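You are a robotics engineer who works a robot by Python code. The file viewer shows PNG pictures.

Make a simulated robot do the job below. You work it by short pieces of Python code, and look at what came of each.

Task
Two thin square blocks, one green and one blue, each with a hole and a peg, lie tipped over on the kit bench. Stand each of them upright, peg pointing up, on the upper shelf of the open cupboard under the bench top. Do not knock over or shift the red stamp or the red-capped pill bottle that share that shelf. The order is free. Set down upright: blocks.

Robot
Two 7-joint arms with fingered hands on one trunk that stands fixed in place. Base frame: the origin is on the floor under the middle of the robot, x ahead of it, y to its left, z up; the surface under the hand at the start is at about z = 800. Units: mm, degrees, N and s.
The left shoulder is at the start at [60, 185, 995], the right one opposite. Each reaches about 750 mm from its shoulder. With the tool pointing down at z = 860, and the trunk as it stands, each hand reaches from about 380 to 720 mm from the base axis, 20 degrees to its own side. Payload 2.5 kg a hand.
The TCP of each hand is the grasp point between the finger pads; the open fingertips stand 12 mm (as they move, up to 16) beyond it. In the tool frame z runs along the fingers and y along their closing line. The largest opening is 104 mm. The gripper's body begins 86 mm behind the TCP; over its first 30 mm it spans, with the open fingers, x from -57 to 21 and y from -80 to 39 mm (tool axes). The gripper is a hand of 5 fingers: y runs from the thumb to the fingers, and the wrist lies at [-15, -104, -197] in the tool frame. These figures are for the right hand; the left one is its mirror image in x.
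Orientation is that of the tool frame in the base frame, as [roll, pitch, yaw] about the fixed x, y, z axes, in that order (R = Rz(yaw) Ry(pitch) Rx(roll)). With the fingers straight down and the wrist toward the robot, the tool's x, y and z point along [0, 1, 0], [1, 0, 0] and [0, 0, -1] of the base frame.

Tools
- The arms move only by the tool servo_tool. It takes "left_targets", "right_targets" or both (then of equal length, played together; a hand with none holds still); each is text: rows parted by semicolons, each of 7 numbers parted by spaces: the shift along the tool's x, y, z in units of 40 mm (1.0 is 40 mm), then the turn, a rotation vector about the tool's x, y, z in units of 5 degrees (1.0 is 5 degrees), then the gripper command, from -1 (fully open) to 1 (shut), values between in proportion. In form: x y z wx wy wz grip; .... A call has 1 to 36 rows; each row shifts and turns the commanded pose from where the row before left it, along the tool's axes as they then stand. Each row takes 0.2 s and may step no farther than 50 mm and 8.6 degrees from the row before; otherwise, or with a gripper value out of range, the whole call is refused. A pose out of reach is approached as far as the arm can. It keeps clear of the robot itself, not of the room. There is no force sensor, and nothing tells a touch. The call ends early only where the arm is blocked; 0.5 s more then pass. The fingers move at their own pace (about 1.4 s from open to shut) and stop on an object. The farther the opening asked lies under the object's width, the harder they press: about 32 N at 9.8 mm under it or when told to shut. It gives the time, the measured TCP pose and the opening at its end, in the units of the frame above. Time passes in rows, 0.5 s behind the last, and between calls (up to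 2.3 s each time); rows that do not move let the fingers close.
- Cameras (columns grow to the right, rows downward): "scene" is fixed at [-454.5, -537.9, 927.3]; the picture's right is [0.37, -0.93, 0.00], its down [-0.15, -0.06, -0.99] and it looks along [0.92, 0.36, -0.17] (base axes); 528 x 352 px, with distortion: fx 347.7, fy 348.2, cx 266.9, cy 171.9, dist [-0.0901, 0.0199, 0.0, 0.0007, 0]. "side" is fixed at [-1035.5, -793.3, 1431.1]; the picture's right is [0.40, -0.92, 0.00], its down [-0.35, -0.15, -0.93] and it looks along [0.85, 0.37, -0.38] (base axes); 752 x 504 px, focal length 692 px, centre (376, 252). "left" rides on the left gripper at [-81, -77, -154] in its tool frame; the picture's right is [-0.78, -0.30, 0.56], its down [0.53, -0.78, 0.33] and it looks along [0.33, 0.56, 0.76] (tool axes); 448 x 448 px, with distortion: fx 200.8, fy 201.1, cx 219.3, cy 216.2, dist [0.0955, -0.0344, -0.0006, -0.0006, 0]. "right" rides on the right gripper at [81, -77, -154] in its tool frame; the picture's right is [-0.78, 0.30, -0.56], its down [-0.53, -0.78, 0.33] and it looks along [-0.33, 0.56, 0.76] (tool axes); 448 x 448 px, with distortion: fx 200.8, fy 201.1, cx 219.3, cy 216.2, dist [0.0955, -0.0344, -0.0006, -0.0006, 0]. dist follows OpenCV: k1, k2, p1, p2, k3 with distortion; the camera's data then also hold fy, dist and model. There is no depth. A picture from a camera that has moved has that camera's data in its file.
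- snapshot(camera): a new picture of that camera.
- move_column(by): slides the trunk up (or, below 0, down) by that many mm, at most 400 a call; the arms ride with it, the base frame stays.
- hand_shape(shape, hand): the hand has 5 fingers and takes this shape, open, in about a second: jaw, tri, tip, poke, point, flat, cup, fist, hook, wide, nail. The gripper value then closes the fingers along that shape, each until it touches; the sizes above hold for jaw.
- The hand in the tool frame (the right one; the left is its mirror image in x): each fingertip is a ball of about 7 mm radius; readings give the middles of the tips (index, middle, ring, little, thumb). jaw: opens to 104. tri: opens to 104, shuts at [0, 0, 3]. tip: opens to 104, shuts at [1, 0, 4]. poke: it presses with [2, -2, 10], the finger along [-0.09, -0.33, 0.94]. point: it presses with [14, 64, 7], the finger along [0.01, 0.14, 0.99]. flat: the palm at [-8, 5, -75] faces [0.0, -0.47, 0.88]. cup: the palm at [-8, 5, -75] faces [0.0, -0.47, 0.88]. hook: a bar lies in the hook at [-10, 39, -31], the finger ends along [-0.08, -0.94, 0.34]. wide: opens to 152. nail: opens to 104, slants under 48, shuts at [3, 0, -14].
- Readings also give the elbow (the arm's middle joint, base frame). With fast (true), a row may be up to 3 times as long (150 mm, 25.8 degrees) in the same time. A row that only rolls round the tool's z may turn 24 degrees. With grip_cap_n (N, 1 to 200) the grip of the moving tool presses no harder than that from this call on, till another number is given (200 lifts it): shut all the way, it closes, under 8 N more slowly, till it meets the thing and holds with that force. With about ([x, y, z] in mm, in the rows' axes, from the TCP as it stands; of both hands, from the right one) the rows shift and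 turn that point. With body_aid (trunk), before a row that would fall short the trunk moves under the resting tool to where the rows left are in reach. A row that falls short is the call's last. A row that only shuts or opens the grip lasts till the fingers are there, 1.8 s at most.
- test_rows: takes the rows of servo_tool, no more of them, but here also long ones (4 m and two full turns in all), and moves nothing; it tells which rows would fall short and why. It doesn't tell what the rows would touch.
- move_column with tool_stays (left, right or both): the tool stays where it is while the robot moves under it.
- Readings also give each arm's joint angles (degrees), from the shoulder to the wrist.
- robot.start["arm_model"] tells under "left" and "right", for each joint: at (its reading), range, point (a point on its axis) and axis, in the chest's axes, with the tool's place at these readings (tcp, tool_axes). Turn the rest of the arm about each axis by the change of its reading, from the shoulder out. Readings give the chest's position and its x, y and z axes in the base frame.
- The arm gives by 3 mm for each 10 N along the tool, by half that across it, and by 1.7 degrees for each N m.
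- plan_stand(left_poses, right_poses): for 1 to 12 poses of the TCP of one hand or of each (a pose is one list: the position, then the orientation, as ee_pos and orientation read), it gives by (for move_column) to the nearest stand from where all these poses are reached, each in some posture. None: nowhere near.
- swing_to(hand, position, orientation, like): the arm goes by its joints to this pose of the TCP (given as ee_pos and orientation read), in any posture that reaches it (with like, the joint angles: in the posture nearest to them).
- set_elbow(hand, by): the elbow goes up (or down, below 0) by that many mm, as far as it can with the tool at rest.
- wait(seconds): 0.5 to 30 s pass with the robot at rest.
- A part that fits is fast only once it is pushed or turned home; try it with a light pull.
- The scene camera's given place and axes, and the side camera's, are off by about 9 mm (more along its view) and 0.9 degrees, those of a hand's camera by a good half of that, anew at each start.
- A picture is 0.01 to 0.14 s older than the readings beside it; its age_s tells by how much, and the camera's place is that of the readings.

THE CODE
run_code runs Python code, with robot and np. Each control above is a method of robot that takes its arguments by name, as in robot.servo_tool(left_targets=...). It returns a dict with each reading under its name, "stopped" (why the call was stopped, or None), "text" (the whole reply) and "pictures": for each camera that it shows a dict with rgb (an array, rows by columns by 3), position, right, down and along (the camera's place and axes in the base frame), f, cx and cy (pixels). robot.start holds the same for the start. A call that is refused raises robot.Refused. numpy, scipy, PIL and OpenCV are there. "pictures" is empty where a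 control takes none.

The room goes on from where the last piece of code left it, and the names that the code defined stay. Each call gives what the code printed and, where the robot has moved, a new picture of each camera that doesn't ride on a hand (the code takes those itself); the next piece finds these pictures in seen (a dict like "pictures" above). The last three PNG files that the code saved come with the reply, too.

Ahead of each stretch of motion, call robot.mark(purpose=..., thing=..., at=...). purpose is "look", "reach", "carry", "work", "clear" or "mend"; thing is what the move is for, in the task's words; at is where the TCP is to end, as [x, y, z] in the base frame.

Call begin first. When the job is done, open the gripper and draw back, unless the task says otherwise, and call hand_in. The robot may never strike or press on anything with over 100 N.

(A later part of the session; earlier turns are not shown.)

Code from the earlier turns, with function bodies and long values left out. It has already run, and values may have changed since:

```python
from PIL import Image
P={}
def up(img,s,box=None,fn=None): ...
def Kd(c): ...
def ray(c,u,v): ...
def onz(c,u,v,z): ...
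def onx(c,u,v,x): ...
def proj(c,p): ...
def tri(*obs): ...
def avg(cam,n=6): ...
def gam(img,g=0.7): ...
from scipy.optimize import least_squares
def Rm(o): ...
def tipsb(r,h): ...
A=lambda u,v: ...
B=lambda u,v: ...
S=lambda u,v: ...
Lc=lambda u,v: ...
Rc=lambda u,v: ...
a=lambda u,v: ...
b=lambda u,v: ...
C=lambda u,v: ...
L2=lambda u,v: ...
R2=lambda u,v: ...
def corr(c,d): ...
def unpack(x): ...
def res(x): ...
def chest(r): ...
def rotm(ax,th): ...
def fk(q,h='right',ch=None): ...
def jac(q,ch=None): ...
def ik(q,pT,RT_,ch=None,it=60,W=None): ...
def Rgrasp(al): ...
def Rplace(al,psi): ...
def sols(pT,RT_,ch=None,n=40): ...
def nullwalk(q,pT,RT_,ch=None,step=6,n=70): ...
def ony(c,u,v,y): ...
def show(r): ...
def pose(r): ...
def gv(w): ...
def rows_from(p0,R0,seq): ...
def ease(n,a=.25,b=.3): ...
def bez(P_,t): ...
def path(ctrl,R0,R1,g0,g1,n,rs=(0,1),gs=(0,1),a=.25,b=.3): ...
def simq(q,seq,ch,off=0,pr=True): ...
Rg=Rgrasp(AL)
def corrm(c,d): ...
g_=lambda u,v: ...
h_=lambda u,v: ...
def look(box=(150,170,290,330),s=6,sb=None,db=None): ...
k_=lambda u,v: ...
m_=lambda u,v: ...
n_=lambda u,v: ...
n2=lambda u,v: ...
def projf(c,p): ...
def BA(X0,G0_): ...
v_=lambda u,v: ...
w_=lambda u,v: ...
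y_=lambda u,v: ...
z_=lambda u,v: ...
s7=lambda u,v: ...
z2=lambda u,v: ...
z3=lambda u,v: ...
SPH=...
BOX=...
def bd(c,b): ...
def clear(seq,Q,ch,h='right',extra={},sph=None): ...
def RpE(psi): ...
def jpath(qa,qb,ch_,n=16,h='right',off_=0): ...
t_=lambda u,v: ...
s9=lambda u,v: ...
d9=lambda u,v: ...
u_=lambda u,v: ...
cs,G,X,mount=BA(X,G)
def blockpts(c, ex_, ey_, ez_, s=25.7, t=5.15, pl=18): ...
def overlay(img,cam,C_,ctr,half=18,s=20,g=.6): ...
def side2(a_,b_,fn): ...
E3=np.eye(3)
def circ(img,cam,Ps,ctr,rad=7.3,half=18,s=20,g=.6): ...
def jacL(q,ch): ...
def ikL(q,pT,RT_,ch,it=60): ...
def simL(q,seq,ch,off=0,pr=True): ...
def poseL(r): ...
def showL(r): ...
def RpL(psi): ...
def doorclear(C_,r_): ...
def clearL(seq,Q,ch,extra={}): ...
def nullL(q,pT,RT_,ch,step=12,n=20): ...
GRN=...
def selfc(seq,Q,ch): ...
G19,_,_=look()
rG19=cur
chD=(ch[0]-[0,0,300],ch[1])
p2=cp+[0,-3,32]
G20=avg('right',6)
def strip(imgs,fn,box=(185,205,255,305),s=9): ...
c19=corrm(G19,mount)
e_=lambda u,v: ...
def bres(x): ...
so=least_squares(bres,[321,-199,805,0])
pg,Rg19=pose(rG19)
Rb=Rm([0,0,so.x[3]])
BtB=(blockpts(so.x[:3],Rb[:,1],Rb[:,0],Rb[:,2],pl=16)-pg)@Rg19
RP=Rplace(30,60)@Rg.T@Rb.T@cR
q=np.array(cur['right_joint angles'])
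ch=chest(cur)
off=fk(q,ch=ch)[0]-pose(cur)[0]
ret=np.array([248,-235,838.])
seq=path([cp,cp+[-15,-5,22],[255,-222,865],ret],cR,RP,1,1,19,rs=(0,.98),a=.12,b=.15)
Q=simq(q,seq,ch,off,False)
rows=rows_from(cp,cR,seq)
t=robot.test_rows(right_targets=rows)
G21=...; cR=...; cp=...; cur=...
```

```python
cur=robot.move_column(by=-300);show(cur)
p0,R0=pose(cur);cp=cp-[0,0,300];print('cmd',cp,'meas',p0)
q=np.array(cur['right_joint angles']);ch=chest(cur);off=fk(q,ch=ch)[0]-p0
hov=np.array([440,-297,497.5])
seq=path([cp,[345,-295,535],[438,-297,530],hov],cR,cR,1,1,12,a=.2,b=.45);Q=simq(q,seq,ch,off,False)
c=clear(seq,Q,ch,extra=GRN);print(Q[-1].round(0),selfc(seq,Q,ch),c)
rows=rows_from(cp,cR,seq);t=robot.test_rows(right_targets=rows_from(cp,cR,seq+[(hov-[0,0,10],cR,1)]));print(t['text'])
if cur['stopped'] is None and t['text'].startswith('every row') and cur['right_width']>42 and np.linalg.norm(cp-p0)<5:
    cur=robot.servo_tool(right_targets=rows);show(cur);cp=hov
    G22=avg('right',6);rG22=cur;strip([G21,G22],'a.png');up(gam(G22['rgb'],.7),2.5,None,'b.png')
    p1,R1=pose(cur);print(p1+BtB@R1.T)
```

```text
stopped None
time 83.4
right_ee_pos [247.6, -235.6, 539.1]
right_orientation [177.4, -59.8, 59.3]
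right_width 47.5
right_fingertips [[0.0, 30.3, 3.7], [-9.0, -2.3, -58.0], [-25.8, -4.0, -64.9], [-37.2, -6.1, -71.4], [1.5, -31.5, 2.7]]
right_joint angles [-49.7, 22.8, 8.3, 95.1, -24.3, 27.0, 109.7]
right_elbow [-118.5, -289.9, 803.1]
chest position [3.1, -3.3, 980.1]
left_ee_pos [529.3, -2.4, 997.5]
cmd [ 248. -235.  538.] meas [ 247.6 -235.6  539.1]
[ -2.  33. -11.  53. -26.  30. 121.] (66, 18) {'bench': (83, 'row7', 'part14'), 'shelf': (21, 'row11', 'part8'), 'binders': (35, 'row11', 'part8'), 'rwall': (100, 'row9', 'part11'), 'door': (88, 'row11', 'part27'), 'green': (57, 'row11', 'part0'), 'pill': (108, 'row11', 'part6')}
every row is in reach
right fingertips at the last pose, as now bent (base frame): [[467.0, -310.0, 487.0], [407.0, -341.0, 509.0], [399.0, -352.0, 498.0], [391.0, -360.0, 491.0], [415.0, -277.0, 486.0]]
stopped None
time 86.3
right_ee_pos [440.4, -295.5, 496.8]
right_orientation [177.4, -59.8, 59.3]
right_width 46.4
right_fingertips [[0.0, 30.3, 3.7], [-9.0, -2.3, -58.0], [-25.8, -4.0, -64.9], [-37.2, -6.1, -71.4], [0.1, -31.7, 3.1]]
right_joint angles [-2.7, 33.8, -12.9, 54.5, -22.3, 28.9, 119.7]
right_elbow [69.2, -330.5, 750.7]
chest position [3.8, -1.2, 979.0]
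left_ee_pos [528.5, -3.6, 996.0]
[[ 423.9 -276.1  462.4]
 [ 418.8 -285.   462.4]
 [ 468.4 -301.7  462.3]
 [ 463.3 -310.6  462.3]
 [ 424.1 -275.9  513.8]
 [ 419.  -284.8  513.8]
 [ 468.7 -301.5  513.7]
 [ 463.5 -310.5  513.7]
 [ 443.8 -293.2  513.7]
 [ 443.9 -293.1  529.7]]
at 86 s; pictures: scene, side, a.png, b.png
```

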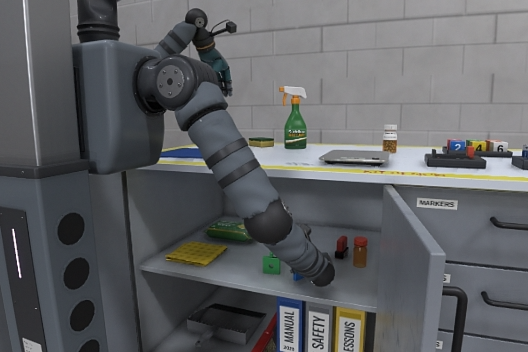

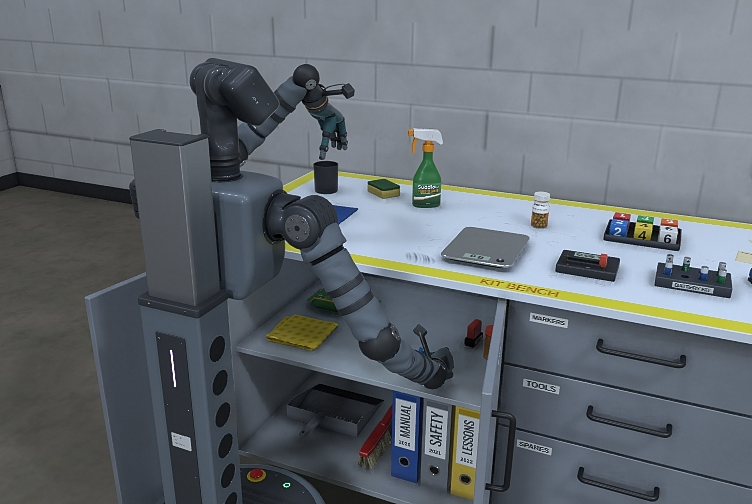

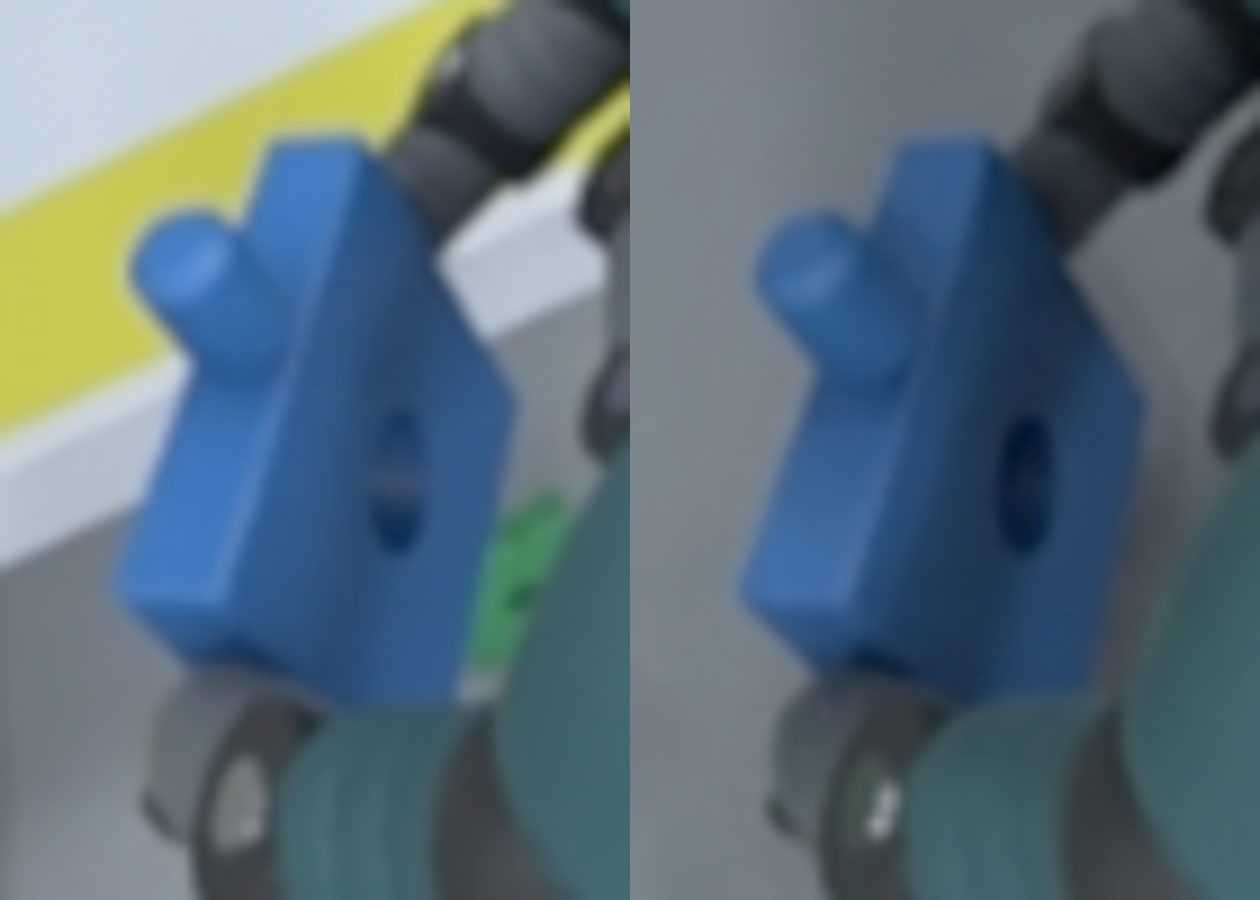

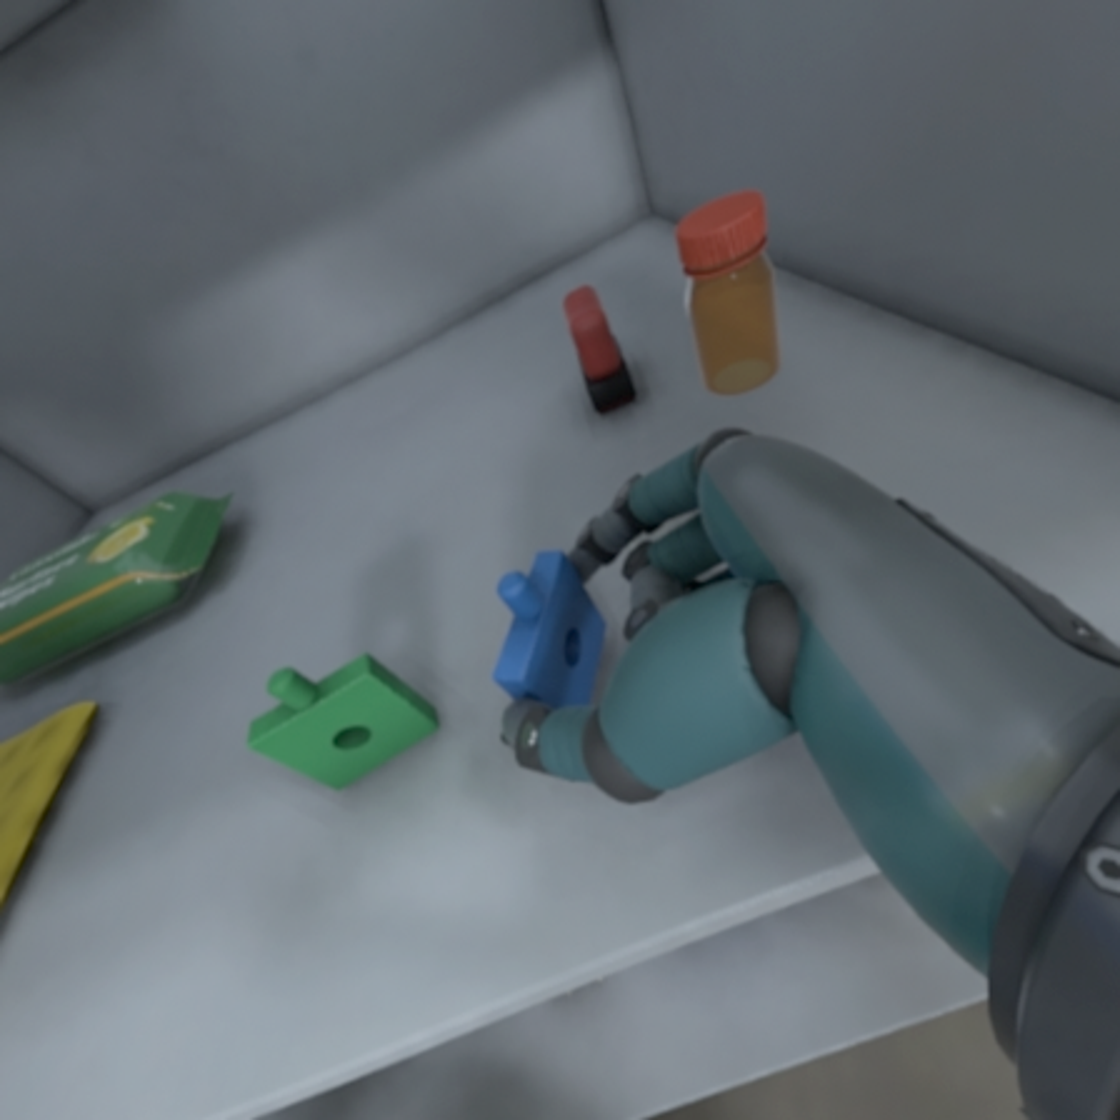

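```python
tgt=cp-[0,0,8.0]
seq=[(cp+(tgt-cp)*u,cR,1) for u in(.35,.65,.87,1)]
cur=robot.servo_tool(right_targets=rows_from(cp,cR,seq));show(cur);cp=tgt
G23=avg('right',6);rG23=cur;strip([G22,G23],'a.png')
p1,R1=pose(cur);print((p1+BtB@R1.T)[:4])
print(fk(rG22['right_joint angles'],ch=chest(rG22))[0],fk(cur['right_joint angles'],ch=chest(cur))[0],G23['position']-G22['position'])
```

```text
stopped None
time 87.3
right_ee_pos [440.2, -297.6, 490.3]
right_orientation [177.2, -59.9, 59.5]
right_width 46.6
right_fingertips [[0.0, 30.3, 3.7], [-9.0, -2.3, -58.0], [-25.8, -4.0, -64.9], [-37.2, -6.1, -71.4], [1.0, -32.2, 2.5]]
right_joint angles [-1.1, 32.6, -12.8, 50.5, -22.4, 31.1, 118.4]
right_elbow [75.5, -328.9, 746.4]
chest position [3.8, -1.1, 979.0]
left_ee_pos [528.5, -3.7, 996.0]
[[ 423.8 -278.2  455.8]
 [ 418.6 -287.1  455.9]
 [ 468.3 -303.8  455.8]
 [ 463.2 -312.7  455.9]]
[ 438.9 -294.   499. ] [ 438.2 -295.8  490.8] [-0.1 -0.1 -8. ]
at 87 s; pictures: scene, side, a.png
```

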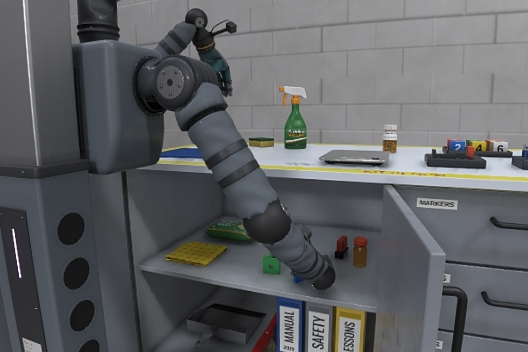

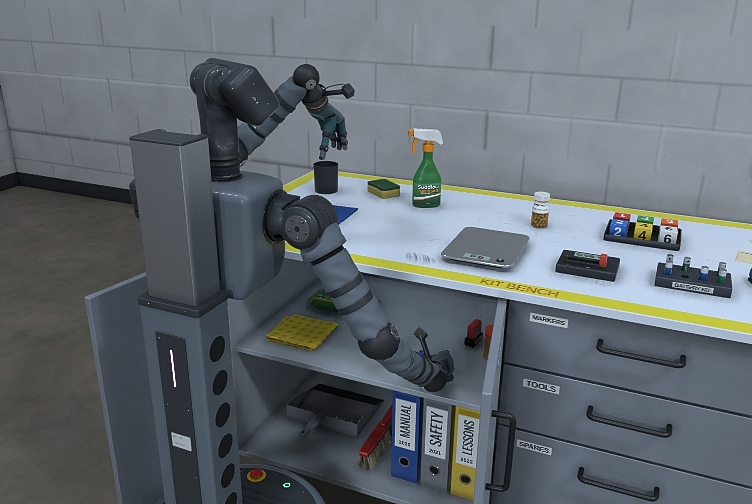

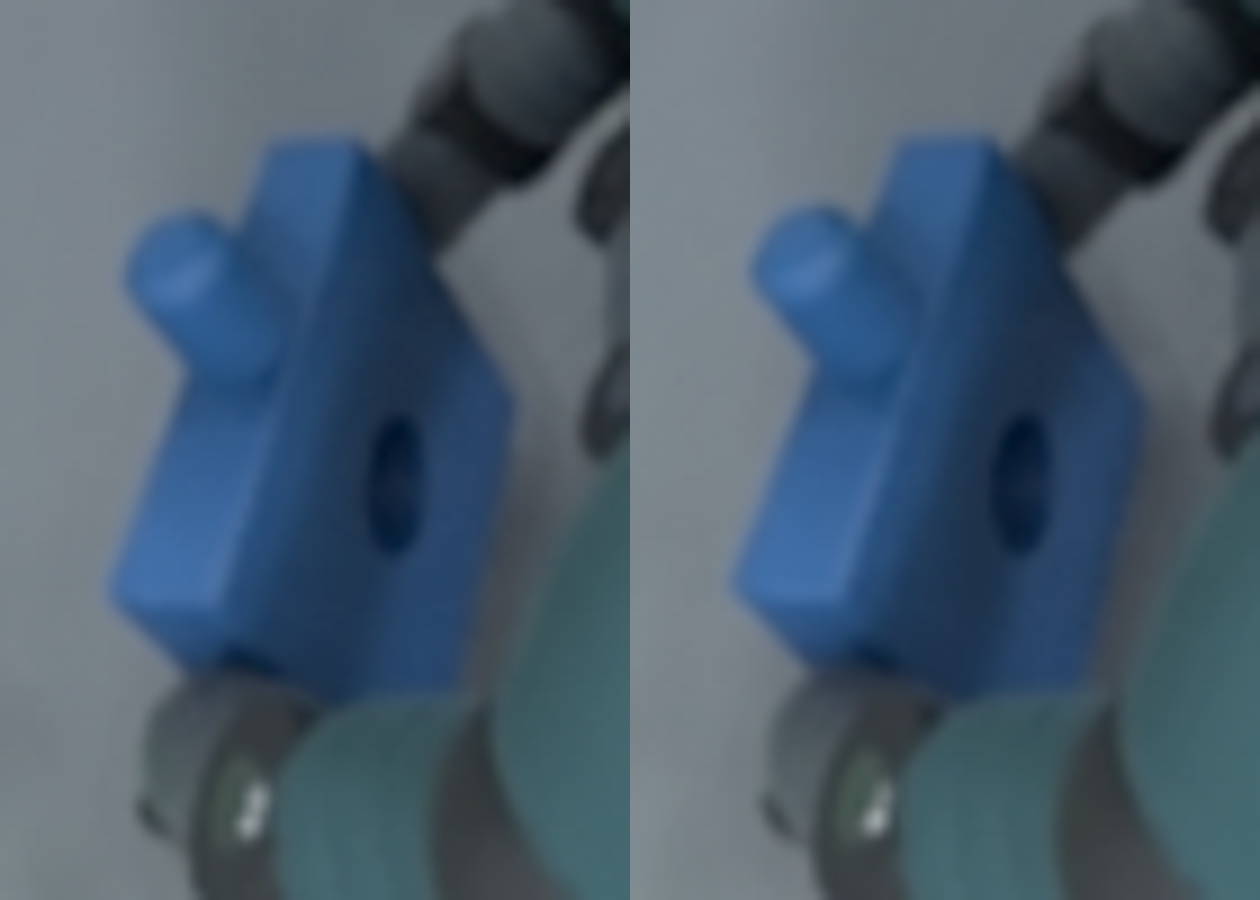

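```python
q=np.array(cur['right_joint angles']);ch=chest(cur);off=fk(q,ch=ch)[0]-pose(cur)[0]
back=np.array([300,-315,560.])
seq=[(cp,cR,gv(58)),(cp,cR,gv(72)),(cp,cR,gv(84))]+path([cp,cp-cR[:,2]*85,[370,-335,560],back],cR,cR,gv(84),-1,12,gs=(0,.4),a=.4,b=.25)
Q=simq(q,seq,ch,off,False);c=clear(seq,Q,ch,extra=GRN);print(c,selfc(seq,Q,ch))
Bw=p1+BtB@R1.T;cb=Bw[:8].mean(0);Ab=Rm([0,0,60])
print([round(float((bd((p+SPH[:,:3]@Rr.T-cb)@Ab,([-5.2,-25.7,-25.7],[5.2,25.7,42]))-SPH[:,3]).min())) for p,Rr,g in seq[2:]])
rows=rows_from(cp,cR,seq);t=robot.test_rows(right_targets=rows);print(t['text'])
if t['text'].startswith('every row') and c['door'][0]>35:
    robot.mark(purpose='clear',thing='blue block',at=back.tolist())
    cur=robot.servo_tool(right_targets=rows);show(cur)
    G24=avg('right',4);up(gam(G24['rgb'],.7),2.5,None,'a.png')
    S24=avg('scene',4);side2(up(gam(P['scene']['rgb']),3,(130,200,400,330)),up(gam(S24['rgb']),3,(130,200,400,330)),'b.png')
```

```text
{'bench': (75, 'row9', 'part14'), 'shelf': (13, 'row0', 'part8'), 'binders': (27, 'row2', 'part8'), 'rwall': (61, 'row8', 'part11'), 'door': (49, 'row8', 'part13'), 'green': (57, 'row0', 'part0'), 'pill': (108, 'row3', 'part6')} (75, 22)
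[8, 8, 8, 12, 21, 34, 48, 60, 68, 75, 84, 91, 94]
every row is in reach
right fingertips at the last pose, as now bent (base frame): [[327.0, -328.0, 559.0], [267.0, -358.0, 581.0], [259.0, -370.0, 571.0], [252.0, -378.0, 564.0], [275.0, -294.0, 559.0]]
stopped None
time 92.1
right_ee_pos [299.0, -315.9, 560.9]
right_orientation [177.1, -59.8, 59.7]
right_width 98.6
right_fingertips [[0.1, 58.9, 1.6], [-8.5, -4.3, -47.2], [-24.8, -7.0, -56.1], [-36.3, -7.5, -61.7], [-0.4, -58.4, 1.9]]
right_joint angles [-44.3, 38.3, 10.0, 88.8, -17.2, 27.6, 118.3]
right_elbow [-71.1, -356.5, 811.7]
chest position [2.0, -2.0, 979.9]
left_ee_pos [528.5, -3.6, 995.9]
at 92 s; pictures: scene, side, a.png, b.png
```

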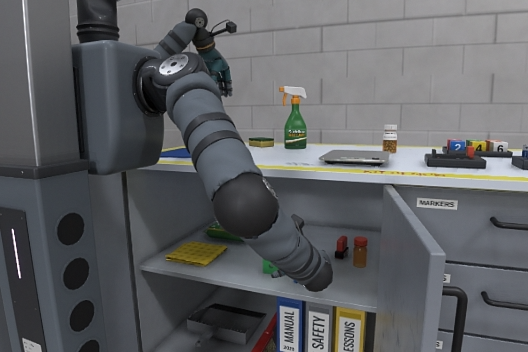

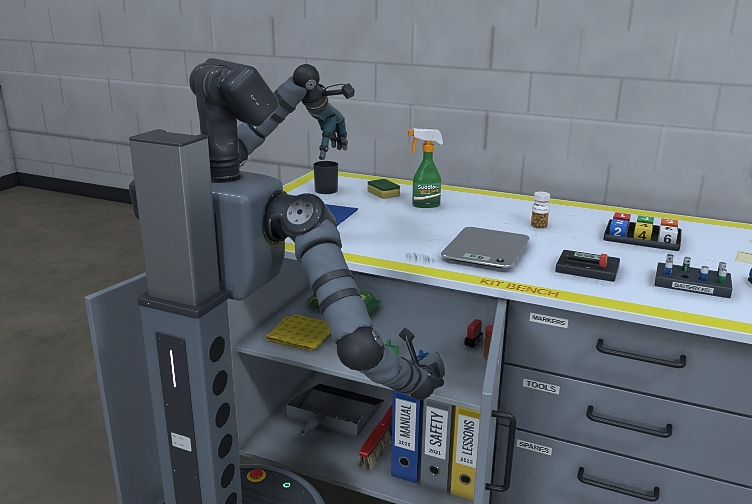

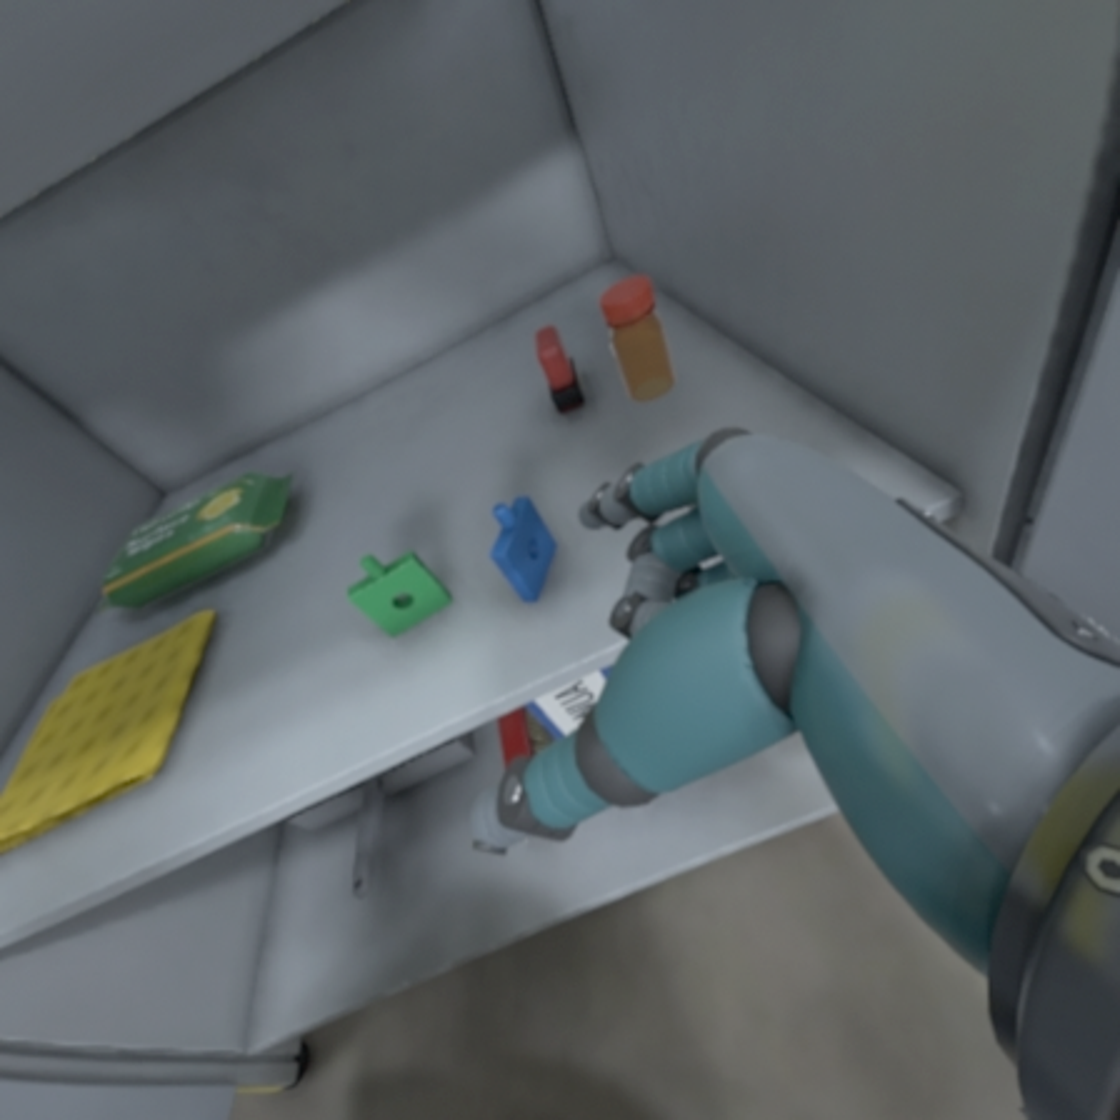

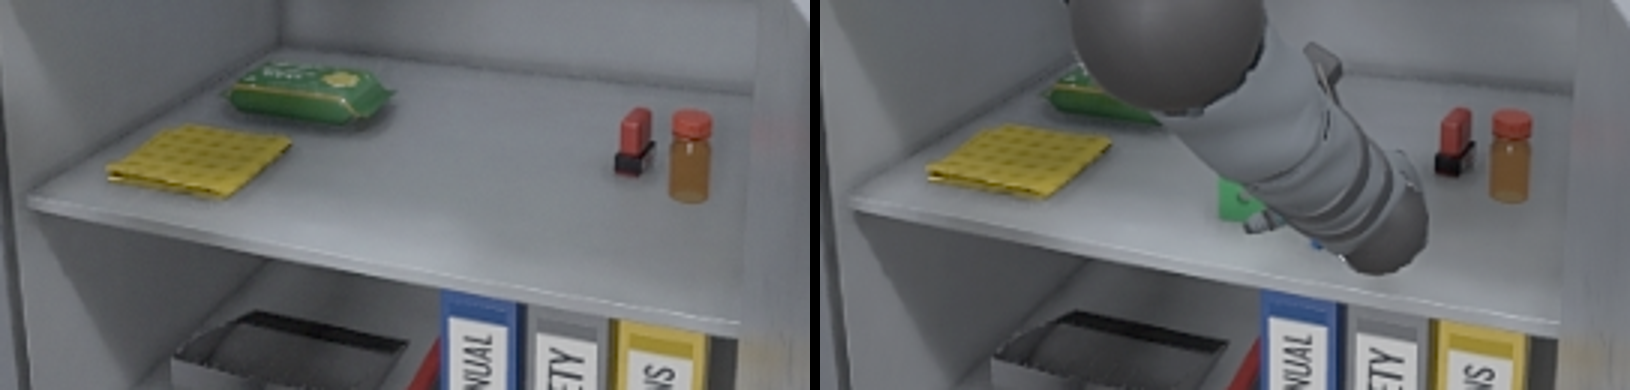

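```python
c24=corrm(G24,mount)
cb=np.array([443.6,-295,481.1]);cg=np.array([459,-197,481.1])
side2(overlay(G24['rgb'],c24,blockpts(cg,E3[2],Rm([0,0,8])@E3[1],Rm([0,0,8])@E3[0],pl=16),cg,32,11),overlay(G24['rgb'],c24,blockpts(cb,E3[2],Rm([0,0,60])@E3[1],Rm([0,0,60])@E3[0],pl=16),cb,32,11),'a.png')
```

```text
at 92 s; pictures: a.png
```

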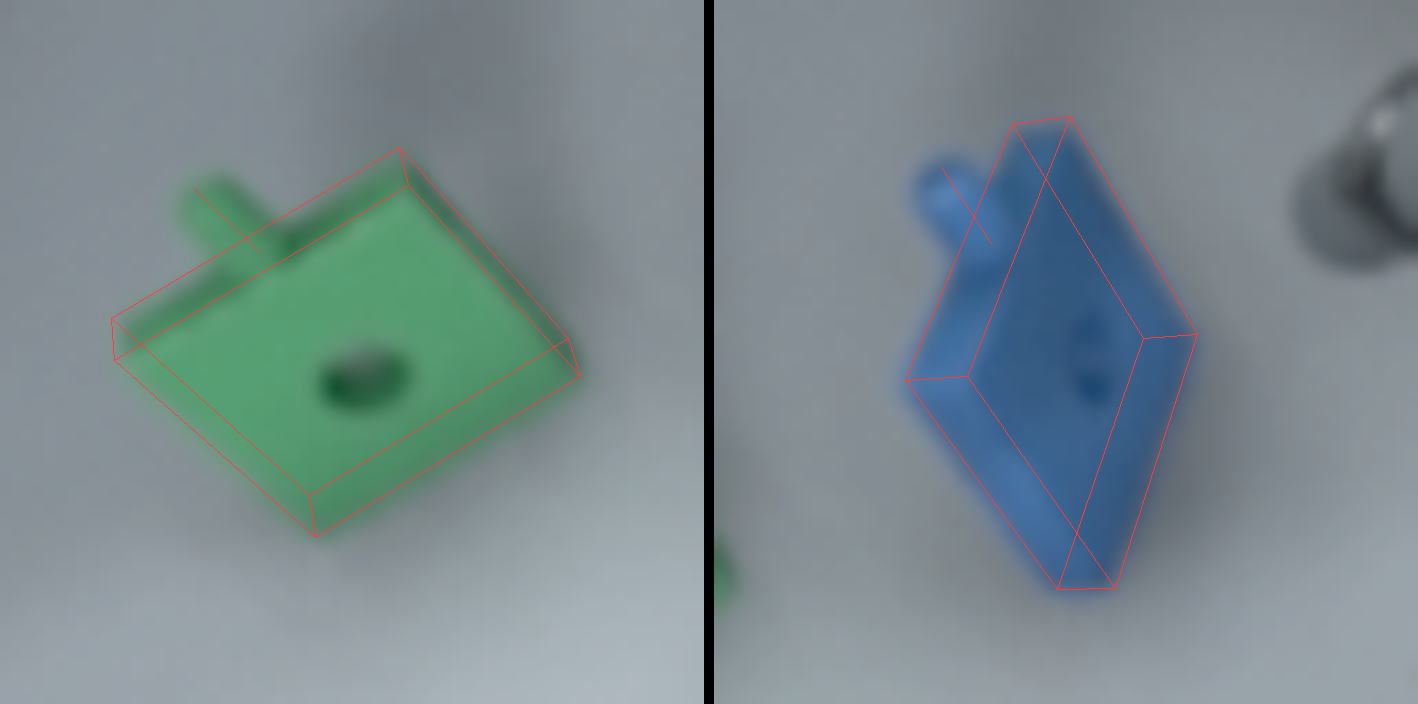

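Request:
hand_in()

```text
Handed in.
```

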